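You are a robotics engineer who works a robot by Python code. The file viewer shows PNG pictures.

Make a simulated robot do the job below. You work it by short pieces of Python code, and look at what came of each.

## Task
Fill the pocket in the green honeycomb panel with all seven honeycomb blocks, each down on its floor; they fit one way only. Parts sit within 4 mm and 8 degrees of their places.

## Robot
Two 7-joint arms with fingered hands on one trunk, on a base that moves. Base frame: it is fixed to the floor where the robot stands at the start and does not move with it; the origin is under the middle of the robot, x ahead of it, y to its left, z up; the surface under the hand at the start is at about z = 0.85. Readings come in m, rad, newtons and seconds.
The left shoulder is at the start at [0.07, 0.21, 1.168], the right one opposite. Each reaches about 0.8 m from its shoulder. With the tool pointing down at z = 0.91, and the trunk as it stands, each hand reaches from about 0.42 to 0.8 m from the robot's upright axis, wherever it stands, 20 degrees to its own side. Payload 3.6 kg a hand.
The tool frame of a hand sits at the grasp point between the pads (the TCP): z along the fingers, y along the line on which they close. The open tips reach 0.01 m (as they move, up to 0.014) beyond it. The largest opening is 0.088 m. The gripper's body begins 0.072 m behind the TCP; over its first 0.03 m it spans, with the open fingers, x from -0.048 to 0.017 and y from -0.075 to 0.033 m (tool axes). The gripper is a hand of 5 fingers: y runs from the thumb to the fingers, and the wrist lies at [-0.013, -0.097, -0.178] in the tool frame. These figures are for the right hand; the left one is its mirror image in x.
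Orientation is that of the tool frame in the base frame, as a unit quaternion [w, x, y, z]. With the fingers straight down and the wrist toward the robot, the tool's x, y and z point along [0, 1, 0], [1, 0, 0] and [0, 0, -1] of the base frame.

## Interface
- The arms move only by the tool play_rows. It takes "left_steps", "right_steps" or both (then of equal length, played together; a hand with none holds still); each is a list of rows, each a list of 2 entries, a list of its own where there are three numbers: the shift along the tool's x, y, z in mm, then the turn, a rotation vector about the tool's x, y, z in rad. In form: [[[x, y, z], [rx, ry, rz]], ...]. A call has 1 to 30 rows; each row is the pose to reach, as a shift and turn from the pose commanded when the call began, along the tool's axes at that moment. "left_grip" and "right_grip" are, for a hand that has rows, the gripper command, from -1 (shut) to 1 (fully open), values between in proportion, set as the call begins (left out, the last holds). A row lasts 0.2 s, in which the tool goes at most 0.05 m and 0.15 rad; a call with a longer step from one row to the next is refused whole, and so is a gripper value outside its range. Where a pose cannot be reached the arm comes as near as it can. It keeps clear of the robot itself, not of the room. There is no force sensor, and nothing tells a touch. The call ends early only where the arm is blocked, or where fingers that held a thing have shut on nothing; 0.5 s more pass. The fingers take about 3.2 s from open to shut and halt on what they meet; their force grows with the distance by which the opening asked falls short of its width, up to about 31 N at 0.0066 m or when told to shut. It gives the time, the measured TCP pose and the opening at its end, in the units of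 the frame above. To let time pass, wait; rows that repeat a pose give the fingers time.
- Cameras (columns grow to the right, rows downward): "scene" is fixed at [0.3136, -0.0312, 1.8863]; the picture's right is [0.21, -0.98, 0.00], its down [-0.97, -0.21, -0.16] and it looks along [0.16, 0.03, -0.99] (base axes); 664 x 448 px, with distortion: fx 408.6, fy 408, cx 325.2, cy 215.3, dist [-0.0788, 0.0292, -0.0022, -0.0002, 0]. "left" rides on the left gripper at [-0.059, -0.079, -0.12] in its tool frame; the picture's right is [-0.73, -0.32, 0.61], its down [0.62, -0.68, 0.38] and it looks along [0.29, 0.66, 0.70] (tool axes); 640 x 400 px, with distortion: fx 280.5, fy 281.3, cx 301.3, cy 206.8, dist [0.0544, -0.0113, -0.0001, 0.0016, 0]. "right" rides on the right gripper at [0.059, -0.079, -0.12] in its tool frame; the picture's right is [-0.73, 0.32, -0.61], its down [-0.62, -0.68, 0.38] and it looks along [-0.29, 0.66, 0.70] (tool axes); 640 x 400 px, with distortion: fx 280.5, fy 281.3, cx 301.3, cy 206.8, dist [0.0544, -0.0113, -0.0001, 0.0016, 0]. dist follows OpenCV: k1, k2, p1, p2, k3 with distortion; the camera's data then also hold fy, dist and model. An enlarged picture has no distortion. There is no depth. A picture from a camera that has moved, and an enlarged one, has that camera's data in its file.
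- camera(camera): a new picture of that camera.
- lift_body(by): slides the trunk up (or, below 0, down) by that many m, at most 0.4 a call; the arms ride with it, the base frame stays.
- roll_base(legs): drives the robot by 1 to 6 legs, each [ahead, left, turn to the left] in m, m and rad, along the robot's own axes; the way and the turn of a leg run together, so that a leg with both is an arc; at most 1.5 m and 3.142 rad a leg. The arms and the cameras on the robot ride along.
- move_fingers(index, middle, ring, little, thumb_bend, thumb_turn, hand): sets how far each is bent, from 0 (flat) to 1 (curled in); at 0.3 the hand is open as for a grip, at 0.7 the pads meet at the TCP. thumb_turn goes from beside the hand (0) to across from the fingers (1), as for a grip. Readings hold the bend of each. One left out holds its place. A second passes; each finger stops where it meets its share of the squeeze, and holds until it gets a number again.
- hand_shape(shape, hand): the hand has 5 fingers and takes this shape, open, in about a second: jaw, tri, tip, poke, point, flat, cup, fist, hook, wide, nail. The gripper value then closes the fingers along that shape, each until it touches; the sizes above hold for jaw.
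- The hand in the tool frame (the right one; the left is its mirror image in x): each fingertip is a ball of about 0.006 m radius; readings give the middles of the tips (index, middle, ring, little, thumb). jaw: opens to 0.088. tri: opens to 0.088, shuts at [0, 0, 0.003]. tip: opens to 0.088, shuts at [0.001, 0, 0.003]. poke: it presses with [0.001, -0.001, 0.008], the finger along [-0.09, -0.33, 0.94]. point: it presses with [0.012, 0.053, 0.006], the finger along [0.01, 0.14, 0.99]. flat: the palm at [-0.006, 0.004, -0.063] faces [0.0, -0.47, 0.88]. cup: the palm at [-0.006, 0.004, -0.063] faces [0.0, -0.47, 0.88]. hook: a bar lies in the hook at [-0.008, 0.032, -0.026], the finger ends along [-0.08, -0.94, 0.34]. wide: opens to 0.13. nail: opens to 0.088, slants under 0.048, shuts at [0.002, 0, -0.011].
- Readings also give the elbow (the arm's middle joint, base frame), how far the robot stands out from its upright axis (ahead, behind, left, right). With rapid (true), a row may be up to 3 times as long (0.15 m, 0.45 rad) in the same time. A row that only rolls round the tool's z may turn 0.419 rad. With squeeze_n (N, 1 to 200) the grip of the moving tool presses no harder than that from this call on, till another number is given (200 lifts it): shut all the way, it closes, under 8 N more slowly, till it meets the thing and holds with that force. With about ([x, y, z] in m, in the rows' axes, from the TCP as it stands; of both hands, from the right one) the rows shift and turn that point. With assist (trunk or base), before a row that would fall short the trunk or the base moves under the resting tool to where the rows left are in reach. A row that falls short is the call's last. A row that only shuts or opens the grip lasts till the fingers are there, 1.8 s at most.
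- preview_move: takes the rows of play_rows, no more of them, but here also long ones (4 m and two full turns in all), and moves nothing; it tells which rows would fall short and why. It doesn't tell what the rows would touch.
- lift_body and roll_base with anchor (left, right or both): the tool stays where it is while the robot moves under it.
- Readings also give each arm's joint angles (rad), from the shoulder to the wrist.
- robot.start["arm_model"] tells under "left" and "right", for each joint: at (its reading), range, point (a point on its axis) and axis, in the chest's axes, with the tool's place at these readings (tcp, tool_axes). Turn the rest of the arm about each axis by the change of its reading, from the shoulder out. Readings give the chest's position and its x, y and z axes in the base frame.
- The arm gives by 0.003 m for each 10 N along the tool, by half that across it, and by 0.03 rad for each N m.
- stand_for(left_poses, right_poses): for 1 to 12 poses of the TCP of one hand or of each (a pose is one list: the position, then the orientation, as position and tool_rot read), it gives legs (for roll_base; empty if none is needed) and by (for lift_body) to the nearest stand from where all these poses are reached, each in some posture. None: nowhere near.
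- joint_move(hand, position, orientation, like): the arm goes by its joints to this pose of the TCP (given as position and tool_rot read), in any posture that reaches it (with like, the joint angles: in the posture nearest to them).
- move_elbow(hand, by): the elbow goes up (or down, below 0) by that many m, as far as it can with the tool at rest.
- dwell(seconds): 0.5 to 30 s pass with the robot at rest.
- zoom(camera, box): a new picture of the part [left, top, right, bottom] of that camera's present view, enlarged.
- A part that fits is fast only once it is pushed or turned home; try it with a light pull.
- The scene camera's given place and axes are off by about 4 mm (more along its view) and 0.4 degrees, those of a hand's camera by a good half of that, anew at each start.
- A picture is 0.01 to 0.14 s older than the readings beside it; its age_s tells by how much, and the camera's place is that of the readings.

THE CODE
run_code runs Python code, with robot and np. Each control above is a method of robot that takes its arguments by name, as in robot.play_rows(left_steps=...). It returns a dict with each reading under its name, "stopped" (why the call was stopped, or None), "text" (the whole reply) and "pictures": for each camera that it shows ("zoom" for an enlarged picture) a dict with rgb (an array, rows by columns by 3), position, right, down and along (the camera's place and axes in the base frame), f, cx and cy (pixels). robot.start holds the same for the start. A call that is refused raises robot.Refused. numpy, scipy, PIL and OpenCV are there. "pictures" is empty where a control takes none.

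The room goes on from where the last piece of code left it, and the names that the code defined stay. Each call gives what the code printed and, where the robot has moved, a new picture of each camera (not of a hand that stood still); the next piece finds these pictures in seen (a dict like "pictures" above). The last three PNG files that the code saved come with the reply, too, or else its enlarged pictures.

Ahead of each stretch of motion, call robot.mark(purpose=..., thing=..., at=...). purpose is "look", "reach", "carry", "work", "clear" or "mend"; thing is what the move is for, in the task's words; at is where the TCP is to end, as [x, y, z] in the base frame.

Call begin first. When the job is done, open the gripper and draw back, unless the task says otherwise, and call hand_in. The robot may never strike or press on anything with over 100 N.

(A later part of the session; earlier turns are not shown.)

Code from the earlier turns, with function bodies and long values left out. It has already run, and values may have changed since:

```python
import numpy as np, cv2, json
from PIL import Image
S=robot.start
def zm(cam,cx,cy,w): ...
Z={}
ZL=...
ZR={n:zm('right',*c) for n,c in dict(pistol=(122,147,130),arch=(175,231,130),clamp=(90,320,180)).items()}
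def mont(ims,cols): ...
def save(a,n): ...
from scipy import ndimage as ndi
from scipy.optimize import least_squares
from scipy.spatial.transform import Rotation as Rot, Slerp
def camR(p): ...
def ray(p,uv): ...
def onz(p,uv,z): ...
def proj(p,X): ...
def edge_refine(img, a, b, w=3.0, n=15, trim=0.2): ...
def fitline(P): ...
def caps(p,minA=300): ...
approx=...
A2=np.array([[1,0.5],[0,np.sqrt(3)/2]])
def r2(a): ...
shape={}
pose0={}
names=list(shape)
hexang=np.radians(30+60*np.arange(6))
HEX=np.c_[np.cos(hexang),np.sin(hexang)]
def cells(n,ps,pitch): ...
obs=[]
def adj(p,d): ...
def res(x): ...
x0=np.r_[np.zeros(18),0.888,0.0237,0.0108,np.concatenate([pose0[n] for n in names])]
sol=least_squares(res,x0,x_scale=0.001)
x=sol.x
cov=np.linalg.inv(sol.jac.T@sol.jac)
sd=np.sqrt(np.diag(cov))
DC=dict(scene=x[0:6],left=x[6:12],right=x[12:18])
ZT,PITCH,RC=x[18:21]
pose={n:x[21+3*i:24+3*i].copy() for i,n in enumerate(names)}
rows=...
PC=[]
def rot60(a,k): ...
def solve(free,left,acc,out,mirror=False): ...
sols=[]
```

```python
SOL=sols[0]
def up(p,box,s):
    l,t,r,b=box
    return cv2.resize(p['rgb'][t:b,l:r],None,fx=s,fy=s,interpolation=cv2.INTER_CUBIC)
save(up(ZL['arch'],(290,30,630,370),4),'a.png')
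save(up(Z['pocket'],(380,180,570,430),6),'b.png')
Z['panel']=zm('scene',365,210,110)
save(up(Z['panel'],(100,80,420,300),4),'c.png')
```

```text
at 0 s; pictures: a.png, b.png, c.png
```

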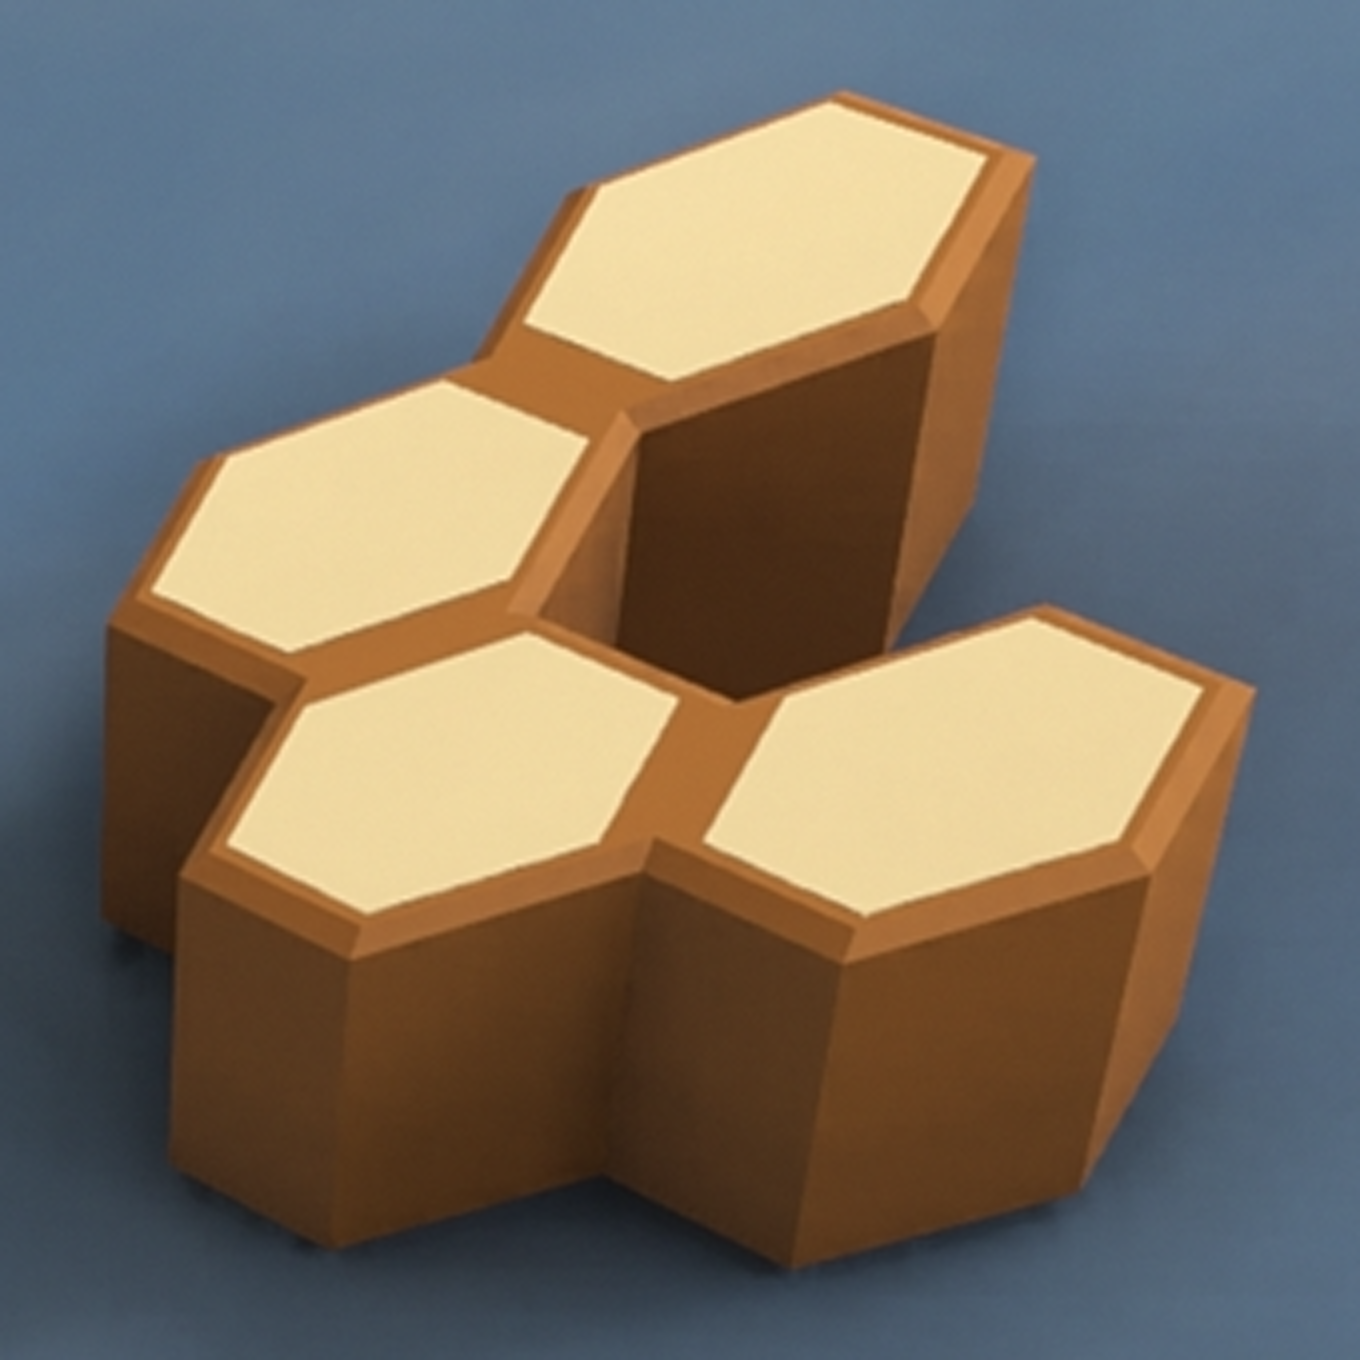

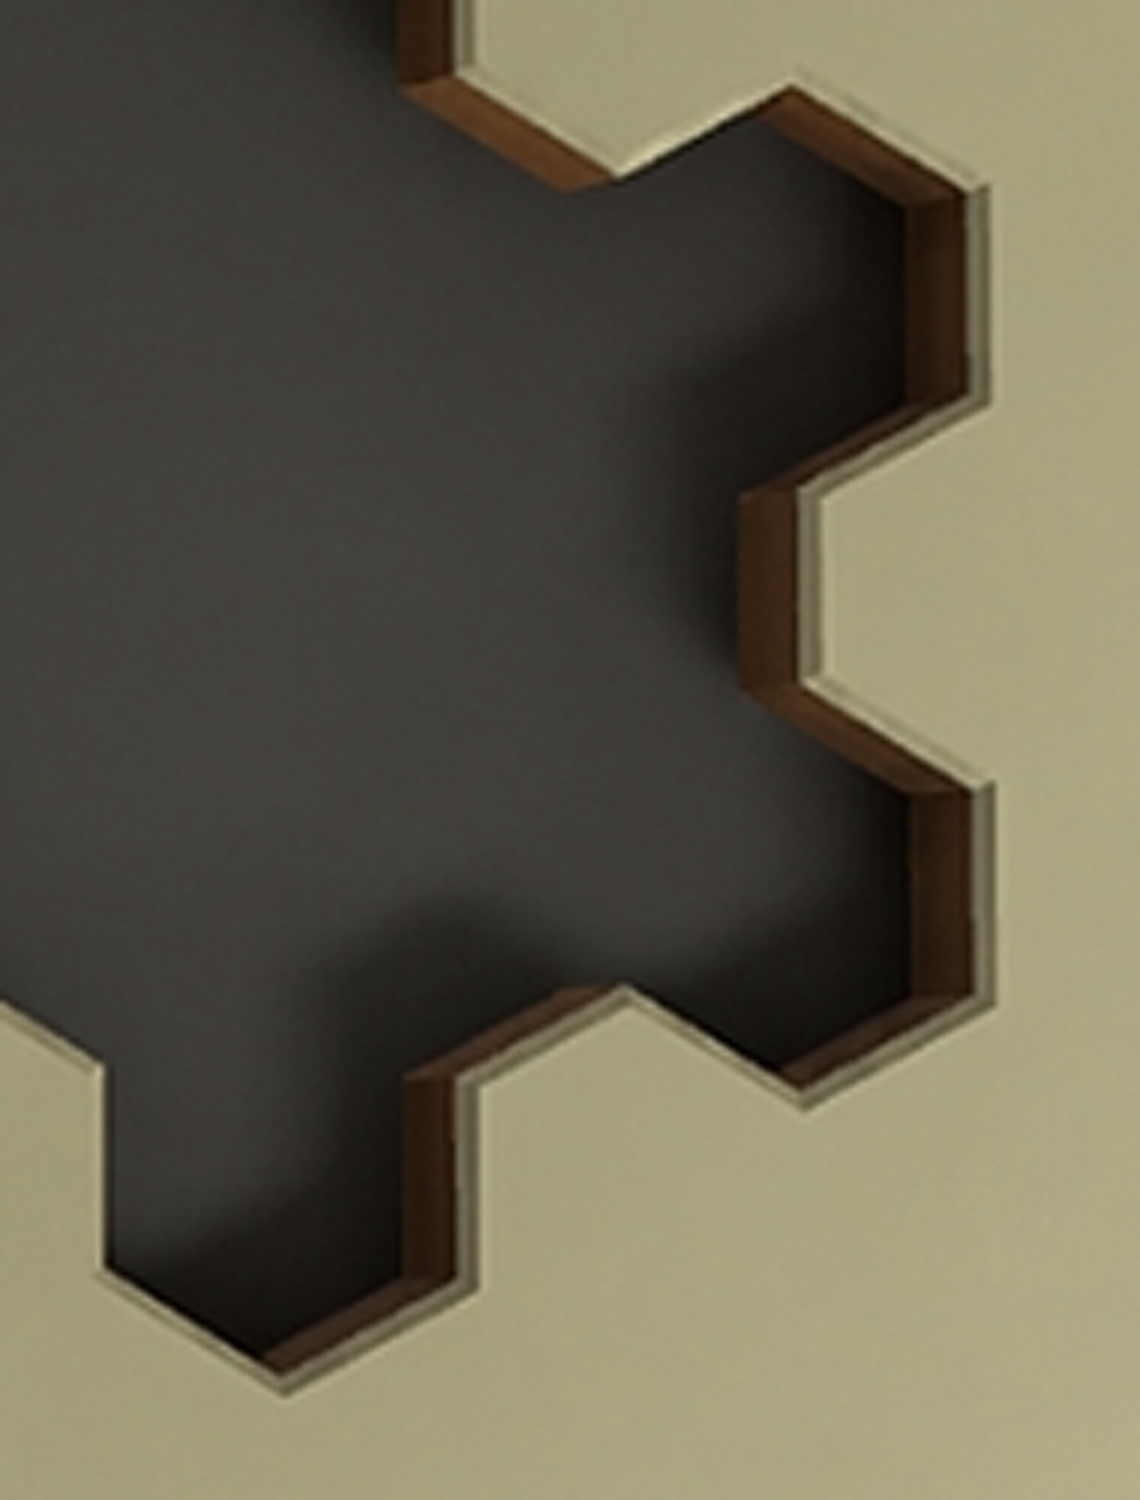

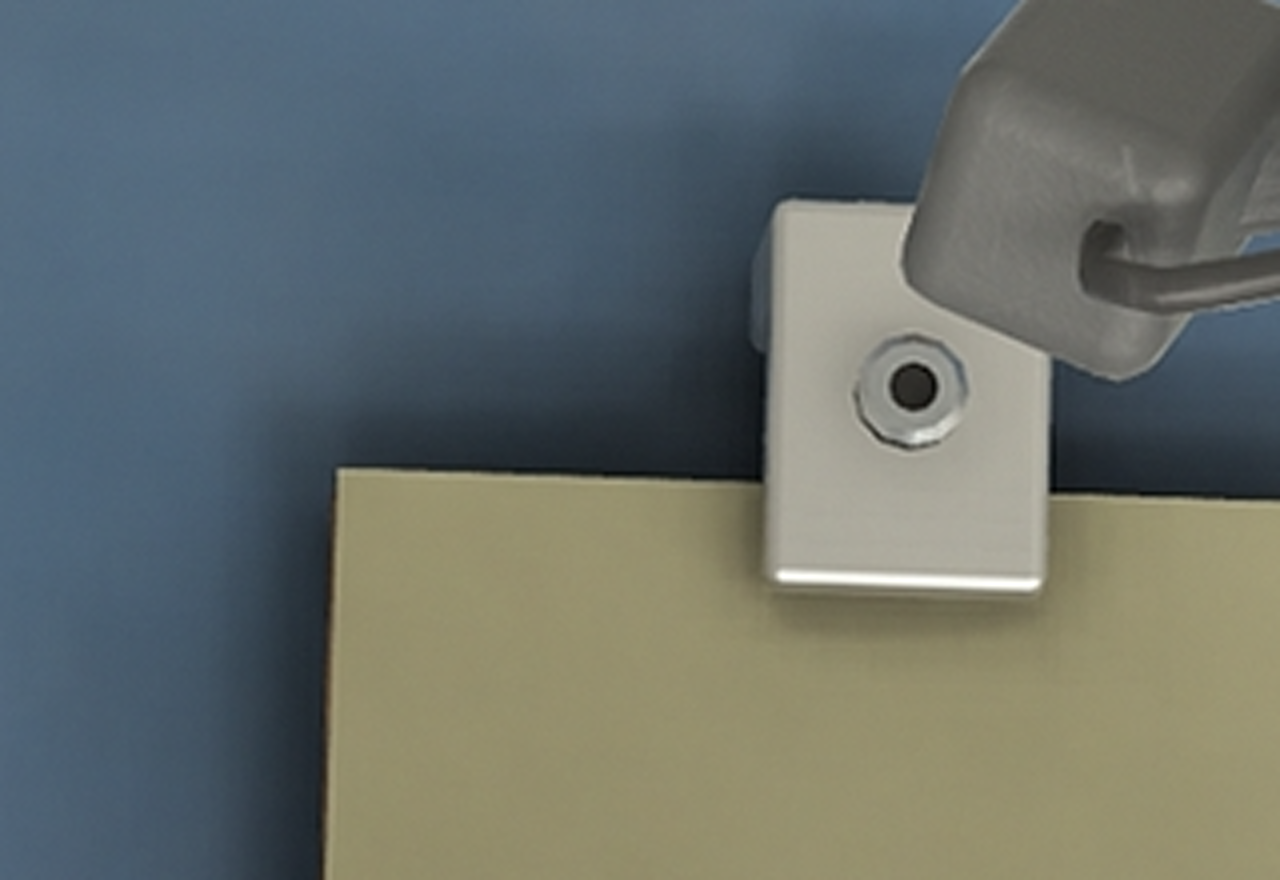

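```python
def unup(uv,box,s): return (np.array(uv,float)+0.5)/s-0.5+np.array(box[:2])
pa=adj(ZL['arch'],DC['left'])
top=unup([(350,960),(842,964),(1146,874),(1256,688),(180,877),(107,625),(934,332),(1036,157)],(290,30),4)
bot=unup([(333,1250),(792,1270),(1080,1187),(1180,1012),(168,1165),(101,914),None or (888,660),(975,500)],(290,30),4)
cs=cells('arch',pose['arch'],PITCH)
def vert(uv,z0):
    W=onz(pa,uv,z0)[:,:2]; V=HEX@r2(pose['arch'][2]).T
    allv=[(i,k) for i in range(4) for k in range(6)]
    return [min(allv,key=lambda ik:np.linalg.norm(cs[ik[0]]+0.0132*V[ik[1]]-w)) for w in W],V
ids,V=vert(top,ZT-0.0015)
def f(q):
    X=np.array([cs[i]+q[0]*V[k] for i,k in ids])
    return np.r_[(proj(pa,np.c_[X,np.full(len(X),ZT-q[1])])-top).ravel(),(proj(pa,np.c_[X,np.full(len(X),ZT-q[2])])-bot)[[0,1,2,3,4,5,7]].ravel()]
s=least_squares(f,[0.0132,0.0015,0.03],x_scale=0.001); print('half flat',s.x[0]*866,'chamfer',s.x[1]*1000,'side bottom',s.x[2]*1000,np.abs(s.fun).max())
# panel corner + screw triangulation
def tri(ps,uvs):
    A=np.zeros((3,3));b=np.zeros(3);L=[]
    for p,uv in zip(ps,uvs):
        d=ray(p,uv)[0];M=np.eye(3)-np.outer(d,d);A+=M;b+=M@p['position'];L.append((M,p['position']))
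    X=np.linalg.solve(A,b);return X,[np.linalg.norm(M@(X-o)) for M,o in L]
print(tri([adj(Z['panel'],DC['scene']),adj(ZR['clamp'],DC['right'])],[unup((337,467),(100,80),4),(126,924.5-794)]))
print(tri([adj(Z['panel'],DC['scene']),adj(ZR['clamp'],DC['right'])],[unup((914,386),(100,80),4),(369.5,961-794)]))
# pocket outline
NB=[(1,0),(0,1),(-1,1),(-1,0),(0,-1),(1,-1)]
def outline(cl):
    cl=[tuple(c) for c in cl]
    return [(c,k) for c in cl for k in range(6) if (c[0]+NB[k][0],c[1]+NB[k][1]) not in cl]
PE=outline(PC)
def edge_xy(c,k,ps,pitch,off=0):
    n=np.array([np.cos(k*np.pi/3),np.sin(k*np.pi/3)]);t=np.array([-n[1],n[0]])
    m=A2@np.array(c)*pitch+n*(pitch/2+off); h=pitch/np.sqrt(3)/2
    R=r2(ps[2]); return ps[:2]+R@(m-h*t),ps[:2]+R@(m+h*t),R@n
pp=adj(Z['pocket'],DC['scene'])
w=onz(pp,[(341,221.5),(512.5,228)],0.87); PK=np.r_[w[0,:2],np.arctan2(*(w[1]-w[0])[[1,0]])]; ZP=0.87; off=0.0005
G=pp['rgb'][...,1].astype(float)
for it in range(4):
    E=[]
    for c,k in PE:
        a,b,n=edge_xy(c,k,PK,PITCH,off); uv=proj(pp,np.array([np.r_[a,ZP],np.r_[b,ZP]]))
        E.append(edge_refine(G,uv[0],uv[1],w=4 if it<2 else 2,n=7))
    def f(q):
        o=[]
        for (c,k),e in zip(PE,E):
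            a,b,n=edge_xy(c,k,q[:3],PITCH,q[4]); o.append((onz(pp,e,q[3])[:,:2]-a)@n*1000)
        return np.concatenate(o)
    s=least_squares(f,np.r_[PK,ZP,off],x_scale=0.001,loss='soft_l1',f_scale=0.2); PK=s.x[:3];ZP=s.x[3];off=s.x[4]
    print(PK[:2],np.degrees(PK[2]),ZP,off*1000,s.fun.std())
# floor depth from wall width
a=onz(pp,unup((968,300),(380,180),6),ZP)[0]
for z in np.arange(0.845,0.862,0.002): print(round(z,3),np.round((onz(pp,unup((906,305),(380,180),6),z)[0]-a)*1000,2))
```

```text
half flat 11.452318986811441 chamfer 1.647597818398237 side bottom 30.190586293655876 1.2333521293739977
(array([ 0.5085, -0.0356,  0.874 ]), [np.float64(9.845140518095199e-05), np.float64(9.845140518096256e-05)])
(array([ 0.5277, -0.0927,  0.8854]), [np.float64(3.372536374680545e-05), np.float64(3.3725363746786076e-05)])
[ 0.4141 -0.2143] -79.77500556579788 0.8743467498173135 0.3406345526793532 0.16103257548356187
[ 0.4141 -0.2143] -79.77545469077297 0.8742546186420277 0.3513542990070372 0.16165672972571662
[ 0.4144 -0.2144] -79.78713440960698 0.8723869229884385 0.2962732401265132 0.1017180895871169
[ 0.4144 -0.2143] -79.78204289231309 0.8725255352574005 0.2385538162394967 0.05950387812913514
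0.845 [  1.85  -2.78 -27.53]
0.847 [  1.62  -2.27 -25.53]
0.849 [  1.39  -1.77 -23.53]
0.851 [  1.17  -1.26 -21.53]
0.853 [  0.94  -0.76 -19.53]
0.855 [  0.72  -0.26 -17.53]
0.857 [  0.49   0.25 -15.53]
0.859 [  0.27   0.75 -13.53]
0.861 [  0.04   1.26 -11.53]
at 0 s; pictures: none, as the robot has not moved
```

```python
AM={h:{k:np.array(v) for k,v in S['arm_model'][h].items()} for h in('left','right')}
def rodr(a,t):
    K=np.array([[0,-a[2],a[1]],[a[2],0,-a[0]],[-a[1],a[0],0]]);return np.eye(3)+np.sin(t)*K+(1-np.cos(t))*K@K
def fk(h,q):
    m=AM[h];R=np.eye(3);t=np.zeros(3);P=[];Ax=[]
    for i in range(7):
        a=m['axis'][i]/np.linalg.norm(m['axis'][i]);p=m['point'][i]
        P.append(R@p+t);Ax.append(R@a)
        Ri=rodr(a,q[i]-m['at'][i]); t=t+R@(p-Ri@p); R=R@Ri
    return R@m['tcp']+t,R@m['tool_axes'].T,np.array(P),np.array(Ax)
def Rdown(psi):
    c,s=np.cos(psi),np.sin(psi); return np.array([[-s,c,0],[c,s,0],[0,0,-1.]]).T
def ik(h,p,R,q0,it=80):
    m=AM[h];lo,hi=m['range'].T;q=np.array(q0,float);mid=(lo+hi)/2
    for k in range(it):
        t,Rc,P,Ax=fk(h,q); e=np.r_[p-t,0.3*Rot.from_matrix(R@Rc.T).as_rotvec()]
        J=np.r_[np.cross(Ax,t-P).T,0.3*Ax.T]; Ji=J.T@np.linalg.inv(J@J.T+1e-4*np.eye(6))
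        g=(np.exp(-(q-lo)/0.2)-np.exp(-(hi-q)/0.2))*0.3*(k<it-15)
        dq=Ji@e+(np.eye(7)-Ji@J)@g; dq*=min(1,0.3/np.abs(dq).max()); q=np.clip(q+dq,lo,hi)
    return q,np.linalg.norm(e),np.minimum(q-lo,hi-q).min(),P[3]
CH=np.array([0.0026,0.0006,1.1674])
# grips in block frame: centre (axial), axis angle, width
grips=dict(bar3=[((1,0),0,71)],bar4=[((1.5,0),90,14.6)],worm=[((1.5,-0.5),30,14.6)],wave=[((1,0.5),150,14.6)],
 arch=[((1,0.5),150,14.6)],pistol=[((1,0.5),60,47)],prop=[((0.5,0),0,47),((-0.5,0.5),120,47),((0,-0.5),240,47)])
def targets(n):
    k,b=SOL[n];out=[]
    for kk in range(6):
        a=rot60(shape[n],kk)
        for c in b:
            if set(map(tuple,(a-a[0]+c).tolist()))==set(b): out.append((kk,c))
    return out
def tpose(kk,c): return np.r_[PK[:2]+r2(PK[2])@A2@np.array(c)*PITCH,PK[2]+kk*np.pi/3]
wrap=lambda a:(a+np.pi)%(2*np.pi)-np.pi
import time;t0=time.time()
for n in names:
  for gi,(gc,ga,gw) in enumerate(grips[n]):
    for kk,c in targets(n):
      for flip in(0,180):
        P=[]
        for ps in(pose[n],tpose(kk,c)):
            P.append((ps[:2]+r2(ps[2])@A2@np.array(gc)*PITCH,wrap(ps[2]+np.radians(ga+flip))))
        for h in('left','right'):
            sg=1 if h=='right' else -1
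            if not all(-75<np.degrees(sg*y)<165 for _,y in P): continue
            o=[]
            for xy,y in P:
                r=[]
                for dz in(0,0.08,0.16,0.22):
                    q,e,mg,el=ik(h,np.r_[xy,0.885]-CH-[0,0,dz],Rdown(y),AM[h]['at'],60)
                    r.append('%.2f'%mg if e<1e-3 else ' -- ')
                o.append(' '.join(r))
            print(n,gi,kk,flip,h,[ (np.round(xy,3).tolist(),round(np.degrees(y))) for xy,y in P],' | '.join(o))
print(time.time()-t0)
sc=adj(S['pictures']['scene'],DC['scene']);print(onz(sc,[(182,324),(611,336),(203,87),(596,103)],0.852))
```

```text
bar4 0 2 180 right [([0.661, 0.26], 78), ([0.45, -0.238], -50)]  --   --   --   --  | 0.06 0.07 0.11 0.17
bar4 0 5 0 left [([0.661, 0.26], -102), ([0.45, -0.238], -50)]  --   --   --   --  | 0.23 0.21 0.14 0.01
bar4 0 5 180 right [([0.661, 0.26], 78), ([0.45, -0.238], 130)]  --   --   --   --  |  --   --   --   -- 
pistol 0 3 180 left [([0.704, 0.028], 40), ([0.371, -0.265], -20)]  --   --   --   --  |  --   --  0.00  -- 
pistol 0 3 180 right [([0.704, 0.028], 40), ([0.371, -0.265], -20)]  --   --   --   --  |  --   --   --   -- 
arch 0 5 0 left [([0.656, -0.082], -124), ([0.403, -0.265], 10)]  --   --   --   --  |  --   --   --   -- 
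prop 0 1 0 left [([0.521, 0.166], 4), ([0.426, -0.218], -20)] 0.34 0.37 0.46 0.56 | 0.12 0.13 0.14 0.07
prop 0 1 0 right [([0.521, 0.166], 4), ([0.426, -0.218], -20)] 0.18 0.16 0.10  --  | 0.10 0.13  --   -- 
prop 0 3 0 right [([0.521, 0.166], 4), ([0.412, -0.203], 100)] 0.18 0.16 0.10  --  |  --   --   --   -- 
prop 0 5 0 left [([0.521, 0.166], 4), ([0.405, -0.222], -140)] 0.34 0.37 0.46 0.56 | 0.05  --   --   -- 
prop 1 1 0 right [([0.503, 0.175], 124), ([0.412, -0.203], 100)]  --   --   --   --  |  --   --   --   -- 
prop 1 1 180 left [([0.503, 0.175], -56), ([0.412, -0.203], -80)] 0.67 0.78 0.71 0.19 | 0.39 0.37 0.32 0.23
prop 1 3 180 left [([0.503, 0.175], -56), ([0.405, -0.222], 40)] 0.67 0.78 0.71 0.19 |  --   --   --   -- 
prop 1 3 180 right [([0.503, 0.175], -56), ([0.405, -0.222], 40)]  --   --   --   --  | 0.23 0.37 0.31 0.27
prop 1 5 0 right [([0.503, 0.175], 124), ([0.426, -0.218], -20)]  --   --   --   --  | 0.10 0.13  --   -- 
prop 1 5 180 right [([0.503, 0.175], -56), ([0.426, -0.218], 160)]  --   --   --   --  |  --   --   --   -- 
prop 2 1 0 left [([0.504, 0.155], -116), ([0.405, -0.222], -140)] 0.24 0.29 0.30 0.25 | 0.05  --   --   -- 
prop 2 1 180 left [([0.504, 0.155], 64), ([0.405, -0.222], 40)] 0.11 0.10 0.11 0.13 |  --   --   --   -- 
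prop 2 1 180 right [([0.504, 0.155], 64), ([0.405, -0.222], 40)] 0.22 0.21 0.04  --  | 0.23 0.37 0.31 0.27
prop 2 3 0 left [([0.504, 0.155], -116), ([0.426, -0.218], -20)] 0.24 0.29 0.30 0.25 | 0.12 0.13 0.14 0.07
prop 2 3 180 right [([0.504, 0.155], 64), ([0.426, -0.218], 160)] 0.22 0.21 0.04  --  |  --   --   --   -- 
prop 2 5 180 left [([0.504, 0.155], 64), ([0.412, -0.203], -80)] 0.11 0.10 0.11 0.13 | 0.39 0.37 0.32 0.23
bar3 0 2 0 left [([0.33, 0.212], -130), ([0.402, -0.144], 40)] 0.27 0.37 0.46 0.50 |  --   --   --   -- 
bar3 0 2 180 left [([0.33, 0.212], 50), ([0.402, -0.144], -140)]  --   --   --   --  | 0.30 0.31 0.21  -- 
bar3 0 5 0 left [([0.33, 0.212], -130), ([0.402, -0.144], -140)] 0.27 0.37 0.46 0.50 | 0.30 0.31 0.21  -- 
bar3 0 5 180 left [([0.33, 0.212], 50), ([0.402, -0.144], 40)]  --   --   --   --  |  --   --   --   -- 
bar3 0 5 180 right [([0.33, 0.212], 50), ([0.402, -0.144], 40)] 0.23 0.24 0.15 0.06 | 0.17 0.30 0.19 0.15
worm 0 4 180 right [([0.313, 0.102], 79), ([0.431, -0.187], 10)] 0.36 0.42 0.30 0.24 | 0.18 0.10  --   -- 
wave 0 2 180 right [([0.269, -0.012], 102), ([0.39, -0.194], 10)] 0.13 0.16 0.17 0.17 | 0.04 0.00  --   -- 
wave 0 5 0 left [([0.269, -0.012], -78), ([0.39, -0.194], 10)] 0.04 0.20 0.42 0.62 |  --   --   --  0.01
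3.28320050239563
[[ 0.1335  0.2885  0.852 ]
 [ 0.328  -0.7815  0.852 ]
 [ 0.7568  0.4013  0.852 ]
 [ 0.9504 -0.6743  0.852 ]]
at 0 s; pictures: none, as the robot has not moved
```

```python
def Rg(psi,tilt): return Rdown(psi)@Rot.from_rotvec([0,tilt,0]).as_matrix()
grips['arch']=[((1,0.5),150,14.6),((0,1),60,71),((1,0.5),60,47),((1,1),0,23),((0.5,1.5),30,14.6),((0.5,0),90,14.6),((1,0),120,23)]
grips['bar4']=[((1.5,0),90,14.6),((1,0),60,23),((1,0),120,23)]
grips['pistol']=[((1,0.5),60,47),((1.5,0.5),120,47),((1,0),0,71),((1,0),120,23)]
def options(n):
  for gi,(gc,ga,gw) in enumerate(grips[n]):
    for kk,c in targets(n):
      for flip in(0,180):
        yield gi,kk,c,flip,[(ps[:2]+r2(ps[2])@A2@np.array(gc)*PITCH,wrap(ps[2]+np.radians(ga+flip))) for ps in(pose[n],tpose(kk,c))]
tl=(-30,-20,-10,0,10,20,30)
for dz in (0,0.07):
  print('dz',dz,tl)
  for n in names:
    for gi,kk,c,flip,P in options(n):
        for h in('left','right'):
            sg=1 if h=='right' else -1
            if not all(-100<np.degrees(sg*y)<165 for _,y in P): continue
            M=np.zeros((2,len(tl)))
            for i,(xy,y) in enumerate(P):
                for j,t in enumerate(tl):
                    q,e,mg,el=ik(h,np.r_[xy,0.89]-CH-[0,0,dz],Rg(y,np.radians(t)*sg),AM[h]['at'],45)
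                    M[i,j]=min(mg,q[3]-0.3) if e<1e-3 else -1
            if M.min(0).max()>=0:
                print(n,gi,kk,flip,h,[round(np.degrees(y)) for xy,y in P],' | '.join(' '.join('%.2f'%v if v>=0 else ' -- ' for v in r) for r in M))
print(Rg(0,0.3)@np.array([-0.013,-0.097,-0.178]))
```

```text
dz 0 (-30, -20, -10, 0, 10, 20, 30)
bar4 0 2 180 left [78, -50]  --   --   --  0.06 0.15 0.18 0.16 | 0.00 0.08 0.16 0.22 0.28 0.33 0.37
bar4 0 5 0 left [-102, -50] 0.34 0.13  --   --   --   --   --  | 0.00 0.08 0.16 0.22 0.28 0.33 0.37
bar4 1 2 180 left [48, -80]  --  0.07 0.18 0.26 0.33 0.40 0.49 | 0.20 0.22 0.23 0.23 0.22 0.18 0.10
pistol 0 3 180 left [40, -20]  --   --   --   --  0.28 0.36 0.42 |  --   --   --   --  0.07 0.18 0.28
pistol 1 3 0 left [-80, -140] 0.71 0.48  --   --   --   --   --  | 0.10 0.24 0.14 0.00  --   --   -- 
pistol 2 3 180 left [-20, -80] 0.35 0.42 0.45 0.42 0.35 0.23  --  | 0.11 0.14 0.17 0.19 0.19 0.19 0.16
pistol 3 3 0 left [-80, -140] 0.54 0.20  --   --   --   --   --  | 0.08 0.17 0.05  --   --   --   -- 
arch 6 5 180 right [26, 160] 0.47 0.58 0.50 0.32 0.09  --   --  | 0.04  --   --   --   --   --   -- 
prop 0 1 0 left [4, -20] 0.12 0.18 0.24 0.33 0.45 0.50 0.53 |  --   --  0.00 0.12 0.23 0.34 0.44
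prop 0 1 0 right [4, -20]  --   --  0.06 0.18 0.29 0.40 0.39 | 0.00 0.05 0.06 0.10 0.12 0.11 0.07
prop 0 5 0 left [4, -140] 0.12 0.18 0.24 0.33 0.45 0.50 0.53 | 0.20 0.31 0.20 0.06  --   --   -- 
prop 1 1 180 left [-56, -80] 0.36 0.44 0.54 0.66 0.66 0.54 0.41 | 0.30 0.34 0.37 0.39 0.40 0.39 0.36
prop 2 1 0 left [-116, -140] 0.64 0.48 0.35 0.23 0.09  --   --  | 0.20 0.31 0.20 0.06  --   --   -- 
prop 2 1 180 right [64, 40] 0.33 0.39 0.42 0.22  --   --   --  |  --  0.06 0.13 0.22 0.01  --   -- 
prop 2 3 0 left [-116, -20] 0.64 0.48 0.35 0.23 0.09  --   --  |  --   --  0.00 0.12 0.23 0.34 0.44
prop 2 5 180 left [64, -80]  --  0.01 0.08 0.12 0.10 0.01  --  | 0.30 0.34 0.37 0.39 0.40 0.39 0.36
prop 2 5 180 right [64, -80] 0.33 0.39 0.42 0.22  --   --   --  |  --  0.01 0.04 0.04 0.03 0.00  -- 
bar3 0 2 180 left [50, -140]  --  0.00 0.00  --   --   --   --  | 0.64 0.57 0.43 0.29 0.12  --   -- 
bar3 0 5 0 left [-130, -140] 0.28 0.31 0.32 0.24 0.19 0.13 0.05 | 0.64 0.57 0.43 0.29 0.12  --   -- 
bar3 0 5 180 right [50, 40]  --  0.00 0.11 0.23 0.33 0.43 0.50 | 0.02 0.05 0.10 0.16 0.25 0.23  -- 
worm 0 4 180 right [79, 10] 0.15 0.25 0.29 0.36 0.44 0.18  --  | 0.03 0.09 0.15 0.17 0.20 0.26 0.32
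wave 0 2 180 right [102, 10]  --   --  0.02 0.12  --   --   --  |  --  0.02 0.01 0.03 0.07 0.12 0.20
wave 0 5 0 left [-78, 10]  --   --   --  0.03 0.12 0.21 0.32 |  --   --   --   --  0.03 0.12 0.10
wave 0 5 0 right [-78, 10] 0.02 0.08 0.08 0.06 0.01  --   --  |  --  0.02 0.01 0.03 0.07 0.12 0.20
dz 0.07 (-30, -20, -10, 0, 10, 20, 30)
bar4 0 2 180 left [78, -50]  --   --   --  0.11 0.19 0.21 0.17 | 0.02 0.08 0.15 0.21 0.26 0.30 0.32
bar4 0 5 0 left [-102, -50] 0.29  --   --   --   --   --   --  | 0.02 0.08 0.15 0.21 0.26 0.30 0.32
bar4 1 2 180 left [48, -80]  --   --  0.23 0.31 0.39 0.48 0.58 | 0.20 0.21 0.21 0.20 0.17 0.11  -- 
pistol 0 3 180 left [40, -20]  --   --   --   --  0.04 0.42 0.51 |  --   --   --   --  0.09 0.20 0.29
pistol 1 3 0 left [-80, -140] 0.54 0.24  --   --   --   --   --  | 0.09 0.08 0.10  --   --   --   -- 
pistol 2 3 180 left [-20, -80] 0.06 0.18 0.20 0.14  --   --   --  | 0.13 0.15 0.16 0.17 0.17 0.15 0.10
pistol 3 3 0 left [-80, -140] 0.31  --   --   --   --   --   --  | 0.08 0.14 0.00  --   --   --   -- 
arch 6 5 180 right [26, 160] 0.44 0.57 0.53 0.30  --   --   --  | 0.09 0.16  --   --   --   --   -- 
prop 0 1 0 left [4, -20] 0.10 0.17 0.25 0.36 0.52 0.62 0.66 |  --   --  0.01 0.13 0.24 0.35 0.43
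prop 0 1 0 right [4, -20]  --   --  0.05 0.17 0.27 0.37 0.24 | 0.00 0.02 0.05 0.12 0.05  --   -- 
prop 0 5 0 left [4, -140] 0.10 0.17 0.25 0.36 0.52 0.62 0.66 | 0.19 0.28 0.16  --   --   --   -- 
prop 1 1 180 left [-56, -80] 0.49 0.56 0.65 0.74 0.77 0.62 0.44 | 0.32 0.34 0.36 0.37 0.36 0.35 0.30
prop 1 5 0 right [124, -20] 0.07  --   --   --   --   --   --  | 0.00 0.02 0.05 0.12 0.05  --   -- 
prop 2 1 0 left [-116, -140] 0.71 0.55 0.41 0.27 0.13  --   --  | 0.19 0.28 0.16  --   --   --   -- 
prop 2 1 180 right [64, 40] 0.26 0.37 0.39 0.22  --   --   --  |  --   --  0.22 0.34 0.10  --   -- 
prop 2 3 0 left [-116, -20] 0.71 0.55 0.41 0.27 0.13  --   --  |  --   --  0.01 0.13 0.24 0.35 0.43
prop 2 3 180 right [64, 160] 0.26 0.37 0.39 0.22  --   --   --  | 0.23  --   --   --   --   --   -- 
prop 2 5 180 left [64, -80]  --  0.02 0.08 0.11 0.07  --   --  | 0.32 0.34 0.36 0.37 0.36 0.35 0.30
prop 2 5 180 right [64, -80] 0.26 0.37 0.39 0.22  --   --   --  |  --  0.03 0.05 0.05 0.03  --   -- 
bar3 0 5 0 left [-130, -140] 0.41 0.43 0.45 0.34 0.27 0.20 0.11 | 0.19 0.54 0.44 0.31 0.13  --   -- 
bar3 0 5 180 right [50, 40]  --  0.02 0.13 0.23 0.34 0.43 0.49 |  --   --  0.12 0.28 0.37 0.28  -- 
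worm 0 4 180 right [79, 10]  --  0.06 0.23 0.45 0.50 0.15  --  | 0.00 0.09 0.10 0.13 0.21 0.32 0.46
wave 0 2 180 right [102, 10]  --  0.06 0.15 0.16  --   --   --  |  --  0.00 0.00 0.04 0.12 0.21 0.34
wave 0 5 0 left [-78, 10] 0.04 0.07 0.11 0.17 0.25 0.34 0.45 |  --   --   --   --  0.04 0.10 0.08
wave 0 5 0 right [-78, 10] 0.01 0.07 0.07 0.04 0.00  --   --  |  --  0.00 0.00 0.04 0.12 0.21 0.34
[-0.097  -0.065   0.1662]
at 0 s; pictures: none, as the robot has not moved
```

```python
def q2R(q): return Rot.from_quat([q[1],q[2],q[3],q[0]]).as_matrix()
def R2q(R): q=Rot.from_matrix(R).as_quat(); return [float(q[3]),*map(float,q[:3])]
CMD={h:(np.array(S[h+'_position']),q2R(S[h+'_tool_rot'])) for h in('left','right')}
def torows(h,poses):
    p0,R0=CMD[h]
    return [[(R0.T@(p-p0)*1000).tolist(),Rot.from_matrix(R0.T@R).as_rotvec().tolist()] for p,R in poses]
def prev(h,poses): return robot.preview_move(**{h+'_steps':torows(h,poses)})
def yawof(R): return np.arctan2(R[1,1],R[0,1])
def pp_path(h,P,tilt):
    (a,ya),(b,yb)=P; p0,R0=CMD[h]; y0=yawof(R0)
    return [((p0+np.r_[a,0.96])/2,Rg((y0+ya)/2,tilt/2)),(np.r_[a,0.94],Rg(ya,tilt)),(np.r_[a,0.882],Rg(ya,tilt)),(np.r_[a,0.94],Rg(ya,tilt)),(np.r_[(a+b)/2,0.945],Rg((ya+yb)/2,tilt)),(np.r_[b,0.935],Rg(yb,tilt)),(np.r_[b,0.885],Rg(yb,tilt))]
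for gi,kk,c,flip,P in options('bar3'):
    if kk==5 and flip==0:
        t0=time.time();r=prev('left',pp_path('left',P,0)); print(r,time.time()-t0)
for gi,kk,c,flip,P in options('worm'):
    if flip==180:
        t0=time.time();r=prev('right',pp_path('right',P,0)); print(r,time.time()-t0)
```

```text
{'stopped': None, 'text': 'every row is in reach\nleft fingertips at the last pose, as now bent (base frame): [[0.359, -0.171, 0.883], [0.367, -0.182, 0.882], [0.376, -0.193, 0.884], [0.386, -0.202, 0.9], [0.438, -0.111, 0.884]]', 'every row is in reach': '', 'left fingertips at the last pose, as now bent (base frame)': [[0.359, -0.171, 0.883], [0.367, -0.182, 0.882], [0.376, -0.193, 0.884], [0.386, -0.202, 0.9], [0.438, -0.111, 0.884]], 'pictures': {}} 0.18272161483764648
{'stopped': None, 'text': 'every row is in reach\nright fingertips at the last pose, as now bent (base frame): [[0.477, -0.174, 0.883], [0.48, -0.188, 0.882], [0.483, -0.201, 0.885], [0.483, -0.215, 0.901], [0.38, -0.197, 0.884]]', 'every row is in reach': '', 'right fingertips at the last pose, as now bent (base frame)': [[0.477, -0.174, 0.883], [0.48, -0.188, 0.882], [0.483, -0.201, 0.885], [0.483, -0.215, 0.901], [0.38, -0.197, 0.884]], 'pictures': {}} 0.15162968635559082
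at 0 s; pictures: scene
```

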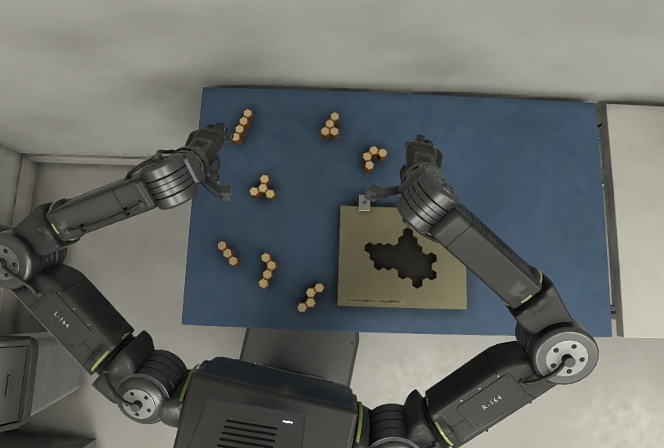

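```python
grips['wave']=[((1,0.5),150,14.6),((1,0.5),60,47)]
grips['worm']=[((1.5,-0.5),30,14.6),((2,-1),120,71)]
grips['bar3']=[((1,0),0,71),((1,0),60,23),((1,0),120,23)]
for n in names:
    for gi,kk,c,flip,P in options(n):
        for h in('left','right'):
            sg=1 if h=='right' else -1
            if not all(-100<np.degrees(sg*y)<175 for _,y in P): continue
            o=[]
            for t in(-25,-12,0,12,25):
                r=prev(h,pp_path(h,P,np.radians(t)*sg)); o.append('OK' if r['text'].startswith('every') else '--')
                if t==0: tx=r['text']
            if 'OK' in o or (n=='arch' and gi<2): print(n,gi,kk,flip,h,[round(np.degrees(y)) for xy,y in P],o, tx[:420].replace('\n',' / ') if o[2]!='OK' and n in('arch','wave','bar4') and gi<2 else '')
```

```text
bar4 0 2 180 left [78, -50] ['--', '--', 'OK', 'OK', 'OK'] 
bar4 0 5 0 left [-102, -50] ['OK', '--', '--', '--', '--'] left hand would fall short: row 2, 3, 4, 5, 6 (row 2: joint 5, 6 at its end (1 is at the shoulder); short by 0.035 m and 0.227 rad; another posture of the arm reaches the last pose; with assist the robot looks for a place from which the rows are in reach) / left fingertips at the last pose, as now bent (base frame): [[0.476, -0.278, 0.882], [0.487, -0.27, 0.881], [0.498, -0.261, 0.884], [0.507, -0.251, 0.9], [0.416, -0
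bar4 1 2 180 left [48, -80] ['OK', 'OK', 'OK', '--', 'OK'] 
bar4 2 5 0 left [-72, -20] ['--', 'OK', '--', '--', '--'] 
pistol 0 3 180 left [40, -20] ['--', '--', '--', 'OK', 'OK'] 
pistol 1 3 0 left [-80, -140] ['OK', 'OK', '--', '--', '--'] 
pistol 2 3 180 left [-20, -80] ['OK', 'OK', 'OK', 'OK', 'OK'] 
pistol 3 3 0 left [-80, -140] ['OK', '--', '--', '--', '--'] 
arch 0 5 0 left [-124, 10] ['--', '--', '--', '--', '--'] left hand would fall short: row 2, 3, 4, 5, 6, 7 (row 2: joint 6 at its end (1 is at the shoulder); short by 0.076 m and 0.419 rad; no clear posture reaches the last pose from here; it does with the base -0.071 m ahead and -0.071 to the left; it does with the tool turned by [-0.524, -0.087, 0.0] rad about the base axes; with assist the robot looks for a place from which the rows are in reach) / left fingertips at the l
arch 0 5 180 left [56, -170] ['--', '--', '--', '--', '--'] left hand would fall short: row 2, 3, 4, 5, 6, 7 (row 2: the arm would meet the other arm; short by 0.049 m and 0.122 rad; no clear posture reaches the last pose from here; it does with the base 0.071 m ahead and -0.071 to the left; it does with the tool turned by [-0.297, -0.436, 0.0] rad about the base axes; with assist the robot looks for a place from which the rows are in reach) / left fingertips at the last pose, 
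arch 1 5 0 right [146, -80] ['--', '--', '--', '--', '--'] right hand would fall short: row 1, 2, 3, 4, 5 (row 1: joint 7 at its end (1 is at the shoulder); short by 0.045 m and 0.524 rad; another posture of the arm reaches the last pose; with assist the robot looks for a place from which the rows are in reach) / right fingertips at the last pose, as now bent (base frame): [[0.435, -0.309, 0.883], [0.422, -0.313, 0.882], [0.408, -0.315, 0.885], [0.395, -0.315, 0.901], [0.413, 
arch 1 5 180 right [-34, 100] ['--', '--', '--', '--', '--'] right hand would fall short: row 6, 7 (row 6: joint 7 at its end (1 is at the shoulder); short by 0.114 m and 0.977 rad; another posture of the arm reaches the last pose; with assist the robot looks for a place from which the rows are in reach) / right fingertips at the last pose, as now bent (base frame): [[0.408, -0.215, 0.883], [0.422, -0.211, 0.882], [0.435, -0.209, 0.885], [0.449, -0.208, 0.901], [0.431, -0.311, 0
prop 0 1 0 left [4, -20] ['--', 'OK', 'OK', 'OK', 'OK'] 
prop 0 1 0 right [4, -20] ['--', '--', 'OK', 'OK', 'OK'] 
prop 0 5 0 left [4, -140] ['OK', 'OK', '--', '--', '--'] 
prop 1 1 180 left [-56, -80] ['OK', 'OK', 'OK', 'OK', 'OK'] 
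prop 2 1 0 left [-116, -140] ['OK', 'OK', '--', '--', '--'] 
prop 2 1 180 right [64, 40] ['--', 'OK', 'OK', '--', '--'] 
prop 2 3 0 left [-116, -20] ['--', 'OK', 'OK', '--', '--'] 
prop 2 5 180 left [64, -80] ['--', 'OK', 'OK', 'OK', '--'] 
prop 2 5 180 right [64, -80] ['--', 'OK', 'OK', '--', '--'] 
bar3 0 5 0 left [-130, -140] ['OK', 'OK', 'OK', 'OK', '--'] 
bar3 0 5 180 right [50, 40] ['--', 'OK', 'OK', 'OK', 'OK'] 
bar3 1 2 180 right [110, -80] ['OK', '--', '--', '--', '--'] 
bar3 1 5 0 left [-70, -80] ['--', '--', 'OK', 'OK', 'OK'] 
worm 0 4 180 right [79, 10] ['OK', 'OK', 'OK', 'OK', 'OK'] 
worm 1 4 0 right [-11, -80] ['--', '--', 'OK', 'OK', 'OK'] 
wave 0 5 0 left [-78, 10] ['--', '--', '--', 'OK', 'OK'] left hand would fall short: row 2, 3, 4, 6, 7 (row 2: joint 4 at its end (1 is at the shoulder); short by 0.133 m and 0.471 rad; no clear posture reaches the last pose from here; it does with the base -0.1 m ahead and 0.0 to the left; it does with the tool turned by [-0.052, 0.262, 0.0] rad about the base axes; with assist the robot looks for a place from which the rows are in reach) / left fingertips at the last pose,
wave 1 5 0 left [-168, -80] ['OK', 'OK', 'OK', 'OK', 'OK']
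at 0 s; pictures: scene
```

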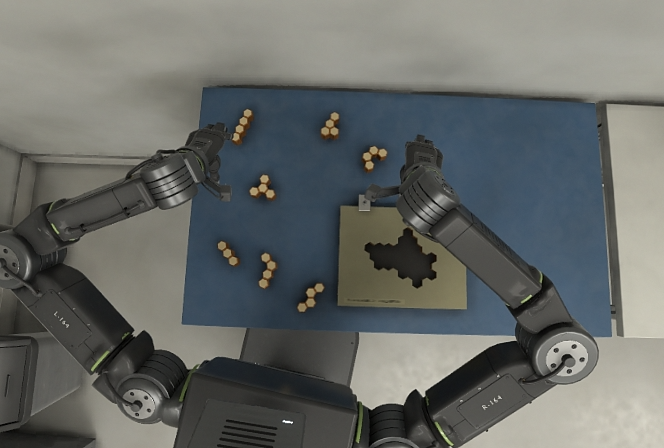

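```python
from scipy.optimize import brentq
def unit(v): return v/np.linalg.norm(v)
def sub1(a,u,v):
    u=u-a*(a@u);v=v-a*(a@v);return np.arctan2(a@np.cross(u,v),u@v)
def three(a1,a2,a3,R):
    v=R@a3; A=a1@a3-(a1@a2)*(a2@a3);B=a1@np.cross(a2,a3);C=a1@v-(a1@a2)*(a2@a3); r=np.hypot(A,B);out=[]
    if abs(C)>r: return out
    for sg in(1,-1):
        t2=np.arctan2(B,A)+sg*np.arccos(C/r);R2=rodr(a2,t2);t1=sub1(a1,R2@a3,v);R3=(rodr(a1,t1)@R2).T@R
        out.append(np.array([t1,t2,sub1(a3,a2,R3@a2)]))
    return out
def allik(h,p,R,N=48):
    m=AM[h];ax=np.array([unit(a) for a in m['axis']]);sh=m['point'][1];el=m['point'][3];wr=m['point'][5]
    u,_,vt=np.linalg.svd(m['tool_axes'].T);Rt=R@(u@vt).T; w=p+Rt@(wr-m['tcp']);d=np.linalg.norm(w-sh)
    fw=lambda q4: el+rodr(ax[3],q4-m['at'][3])@(wr-el)-sh
    g=lambda q4: np.linalg.norm(fw(q4))-d
    if g(0.3)<0 or g(2.51)>0: return []
    q4=brentq(g,0.3,2.51);v=unit(fw(q4));n=unit(w-sh);R0=Rot.align_vectors([n],[v])[0].as_matrix();lo,hi=m['range'].T;out=[]
    for ph in np.linspace(-np.pi,np.pi,N,endpoint=False):
        Rs=rodr(n,ph)@R0;e=sh+Rs@(el-sh)
        if abs(e[1])<0.2 and e[0]<0.22 or e[2]<-0.2: continue
        for t in three(ax[0],ax[1],ax[2],Rs):
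            qa=wrap(m['at'][:3]+t)
            if (qa<lo[:3]).any() or (qa>hi[:3]).any(): continue
            for t2 in three(ax[4],ax[5],ax[6],(Rs@rodr(ax[3],q4-m['at'][3])).T@Rt):
                q=np.r_[qa,q4,wrap(m['at'][4:]+t2)];mg=np.minimum(q-lo,hi-q).min()
                if mg>0: out.append((mg,q,e))
    return out
def best(h,p,R,br,ch=None):
    o=[s for s in allik(h,p-(CH if ch is None else ch),R) if s[1][5]*br>0]
    return max(o,key=lambda s:s[0]) if o else None
t0=time.time()
for n in names:
    for gi,kk,c,flip,P in options(n):
        for h,br in(('left',-1),('right',1),('right',-1)):
            sg=1 if h=='right' else -1
            M=np.array([[ (lambda b:b[0] if b else -1)(best(h,np.r_[xy,0.89],Rg(y,np.radians(t)*sg),br)) for t in(-15,0,15)] for xy,y in P])
            if M.min(0).max()>0.05: print(n,gi,kk,flip,h,br,[round(np.degrees(y)) for xy,y in P],' | '.join(' '.join('%.2f'%v if v>=0 else ' -- ' for v in r) for r in M))
print(time.time()-t0)
```

```text
bar4 0 2 180 left -1 [78, -50]  --  0.08 0.20 | 0.15 0.24 0.32
bar4 1 2 180 left -1 [48, -80] 0.17 0.28 0.42 | 0.24 0.24 0.20
bar4 2 2 180 left -1 [108, -20]  --   --  0.06 |  --  0.09 0.24
pistol 0 3 180 left -1 [40, -20]  --   --  0.39 |  --   --  0.15
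pistol 1 3 0 left -1 [-80, -140] 0.54  --   --  | 0.20 0.01  -- 
pistol 2 3 180 left -1 [-20, -80] 0.46 0.53 0.54 | 0.17 0.20 0.20
arch 1 5 180 right 1 [-34, 100] 0.17 0.28 0.39 | 0.56 0.40 0.21
arch 1 5 180 right -1 [-34, 100] 0.17 0.28 0.39 | 0.56 0.40 0.21
arch 2 5 180 right 1 [-34, 100] 0.15 0.30 0.39 | 0.50 0.35 0.24
arch 2 5 180 right -1 [-34, 100] 0.15 0.30 0.39 | 0.50 0.35 0.24
arch 4 5 180 right 1 [-64, 70]  --  0.10 0.17 | 0.36 0.54 0.44
arch 4 5 180 right -1 [-64, 70]  --  0.10 0.17 | 0.36 0.54 0.44
arch 5 5 180 right 1 [-4, 130] 0.39 0.52 0.66 | 0.33 0.21 0.09
arch 5 5 180 right -1 [-4, 130] 0.39 0.52 0.66 | 0.33 0.21 0.09
arch 6 5 180 right 1 [26, 160] 0.54 0.34 0.12 | 0.11 0.06  -- 
arch 6 5 180 right -1 [26, 160] 0.61 0.68 0.74 | 0.11 0.06  -- 
prop 0 1 0 left -1 [4, -20] 0.20 0.38 0.50 |  --  0.14 0.30
prop 0 1 0 right 1 [4, -20] 0.03 0.19 0.36 | 0.04 0.14 0.11
prop 0 1 0 right -1 [4, -20] 0.03 0.19 0.36 | 0.04 0.14 0.11
prop 0 3 0 right 1 [4, 100] 0.03 0.19 0.36 | 0.44 0.47 0.32
prop 0 3 0 right -1 [4, 100] 0.03 0.19 0.36 | 0.44 0.47 0.32
prop 0 5 0 left -1 [4, -140] 0.20 0.38 0.50 | 0.27 0.07  -- 
prop 1 1 0 right 1 [124, 100] 0.35 0.08  --  | 0.44 0.47 0.32
prop 1 1 0 right -1 [124, 100] 0.35 0.08  --  | 0.44 0.47 0.32
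prop 1 1 180 left -1 [-56, -80] 0.49 0.66 0.66 | 0.39 0.41 0.40
prop 1 5 0 right 1 [124, -20] 0.35 0.08  --  | 0.04 0.14 0.11
prop 1 5 0 right -1 [124, -20] 0.35 0.08  --  | 0.04 0.14 0.11
prop 2 1 0 left -1 [-116, -140] 0.51 0.29 0.06 | 0.27 0.07  -- 
prop 2 1 180 right 1 [64, 40] 0.43 0.24 0.29 | 0.09 0.22 0.36
prop 2 1 180 right -1 [64, 40] 0.46 0.50 0.50 | 0.09 0.22 0.38
prop 2 3 0 left -1 [-116, -20] 0.51 0.29 0.06 |  --  0.14 0.30
prop 2 3 180 right 1 [64, 160] 0.43 0.24 0.29 | 0.15 0.09  -- 
prop 2 3 180 right -1 [64, 160] 0.46 0.50 0.50 | 0.15 0.09  -- 
prop 2 5 180 left -1 [64, -80] 0.01 0.07 0.06 | 0.39 0.41 0.40
prop 2 5 180 right 1 [64, -80] 0.43 0.24 0.29 | 0.01 0.06 0.01
bar3 0 2 180 right 1 [50, -140] 0.08 0.26 0.42 | 0.02 0.06 0.03
bar3 0 2 180 right -1 [50, -140] 0.08 0.26 0.42 |  --  0.06 0.03
bar3 0 5 0 left -1 [-130, -140] 0.34 0.26 0.21 | 0.52 0.33 0.06
bar3 0 5 180 right 1 [50, 40] 0.08 0.26 0.42 | 0.07 0.16 0.29
bar3 0 5 180 right -1 [50, 40] 0.08 0.26 0.42 | 0.07 0.16 0.29
bar3 1 2 180 left -1 [110, -80]  --  0.04 0.05 | 0.54 0.60 0.60
bar3 1 2 180 right 1 [110, -80] 0.22 0.28 0.28 | 0.04 0.07 0.05
bar3 1 2 180 right -1 [110, -80] 0.40 0.36 0.28 | 0.04  --  0.05
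bar3 1 5 0 left -1 [-70, -80]  --  0.14 0.31 | 0.54 0.60 0.60
bar3 1 5 180 right 1 [110, 100] 0.22 0.28 0.28 | 0.36 0.53 0.43
bar3 1 5 180 right -1 [110, 100] 0.40 0.36 0.28 | 0.36 0.53 0.43
bar3 2 2 180 left -1 [170, -20] 0.10 0.11 0.05 | 0.09 0.26 0.45
bar3 2 2 180 right 1 [170, -20] 0.20  --   --  | 0.09 0.07 0.04
bar3 2 2 180 right -1 [170, -20] 0.20  --   --  | 0.09 0.07 0.04
bar3 2 5 180 right 1 [170, 160] 0.20  --   --  | 0.27 0.18 0.07
bar3 2 5 180 right -1 [170, 160] 0.20  --   --  | 0.27 0.18 0.07
worm 0 4 180 left -1 [79, 10] 0.10 0.08 0.14 |  --  0.01 0.13
worm 0 4 180 right 1 [79, 10] 0.27 0.36 0.42 | 0.15 0.17 0.23
worm 0 4 180 right -1 [79, 10] 0.27 0.36 0.48 | 0.15 0.17 0.23
worm 1 4 0 right 1 [-11, -80]  --  0.00 0.07 | 0.03 0.04 0.06
worm 1 4 180 right 1 [169, 100] 0.49 0.31 0.13 | 0.48 0.49 0.37
worm 1 4 180 right -1 [169, 100] 0.49 0.31 0.13 | 0.48 0.49 0.37
wave 0 2 0 right 1 [-78, -170] 0.06 0.08  --  | 0.07 0.06 0.03
wave 0 2 0 right -1 [-78, -170]  --  0.08  --  | 0.07 0.06 0.03
wave 0 2 180 right 1 [102, 10]  --  0.12 0.30 | 0.01 0.03 0.09
wave 0 2 180 right -1 [102, 10]  --  0.12 0.30 | 0.01 0.03 0.09
wave 0 5 0 left -1 [-78, 10]  --  0.03 0.17 |  --   --  0.07
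wave 0 5 180 right 1 [102, -170]  --  0.12 0.30 | 0.07 0.06 0.03
wave 0 5 180 right -1 [102, -170]  --  0.12 0.30 | 0.07 0.06 0.03
wave 1 2 0 right 1 [-168, 100] 0.37 0.33 0.24 | 0.35 0.51 0.36
wave 1 2 0 right -1 [-168, 100] 0.37 0.33 0.24 | 0.35 0.51 0.36
wave 1 5 0 left -1 [-168, -80] 0.42 0.42 0.32 | 0.40 0.44 0.45
wave 1 5 0 right 1 [-168, -80] 0.37 0.33 0.24 | 0.01 0.06 0.02
7.676609754562378
at 0 s; pictures: none, as the robot has not moved
```

```python
def opt(n,gi,kk,flip):
    for g,k,c,f,P in options(n):
        if (g,k,f)==(gi,kk,flip): return c,P
c,P=opt('worm',0,4,180)
robot.mark(purpose='reach',thing='bent four-cell honeycomb block',at=[*map(float,P[0][0]),0.882])
r=robot.hand_shape(shape='tip',hand='right'); print(r['text']); LAST=r
```

```text
time: 0.9
left_position: [0.5058, 0.2117, 1.1127]
left_tool_rot: [0.001, 0.706, 0.708, -0.001]
left_finger_gap: 0.0878
left_shape: jaw
left_bend: [0.3, 0.3, 0.3, 0.3, 0.3, 0.97]
left_fingertips: [[-0.0049, 0.0485, 0.0023], [0.0089, 0.0497, 0.0038], [0.0233, 0.0501, 0.0005], [0.0365, 0.0487, -0.0159], [-0.0002, -0.0504, 0.001]]
left_joint angles: [1.937, 1.031, -1.587, 2.059, 1.321, -1.414, 1.051]
left_elbow: [0.2396, 0.4605, 1.2326]
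right_position: [0.5503, -0.1451, 1.148]
right_tool_rot: [-0.001, 0.707, 0.707, -0.001]
right_finger_gap: 0.0879
right_shape: tip
right_bend: [0.31, 0.9, 0.92, 0.92, 0.33, 0.97]
right_fingertips: [[-0.0004, 0.049, 0.0014], [-0.0079, -0.0032, -0.035], [-0.0213, -0.006, -0.0411], [-0.031, -0.0068, -0.0466], [0.0004, -0.0504, 0.0005]]
right_joint angles: [2.016, 0.75, -1.634, 1.812, -1.765, 1.414, -2.058]
right_elbow: [0.29, -0.3953, 1.2738]
trunk travel left (down, up): [-0.704, 0.236]
robot x, y, heading: [0.0029, 0.0008, -0.0]
stands out: [0.607, 0.267, 0.523, 0.463]
chest position: [0.0026, 0.0006, 1.1674]
chest axes: [[1.0, 0.0, -0.0028], [0.0, 1.0, -0.0003], [0.0028, 0.0003, 1.0]]
at 1 s; pictures: scene
```

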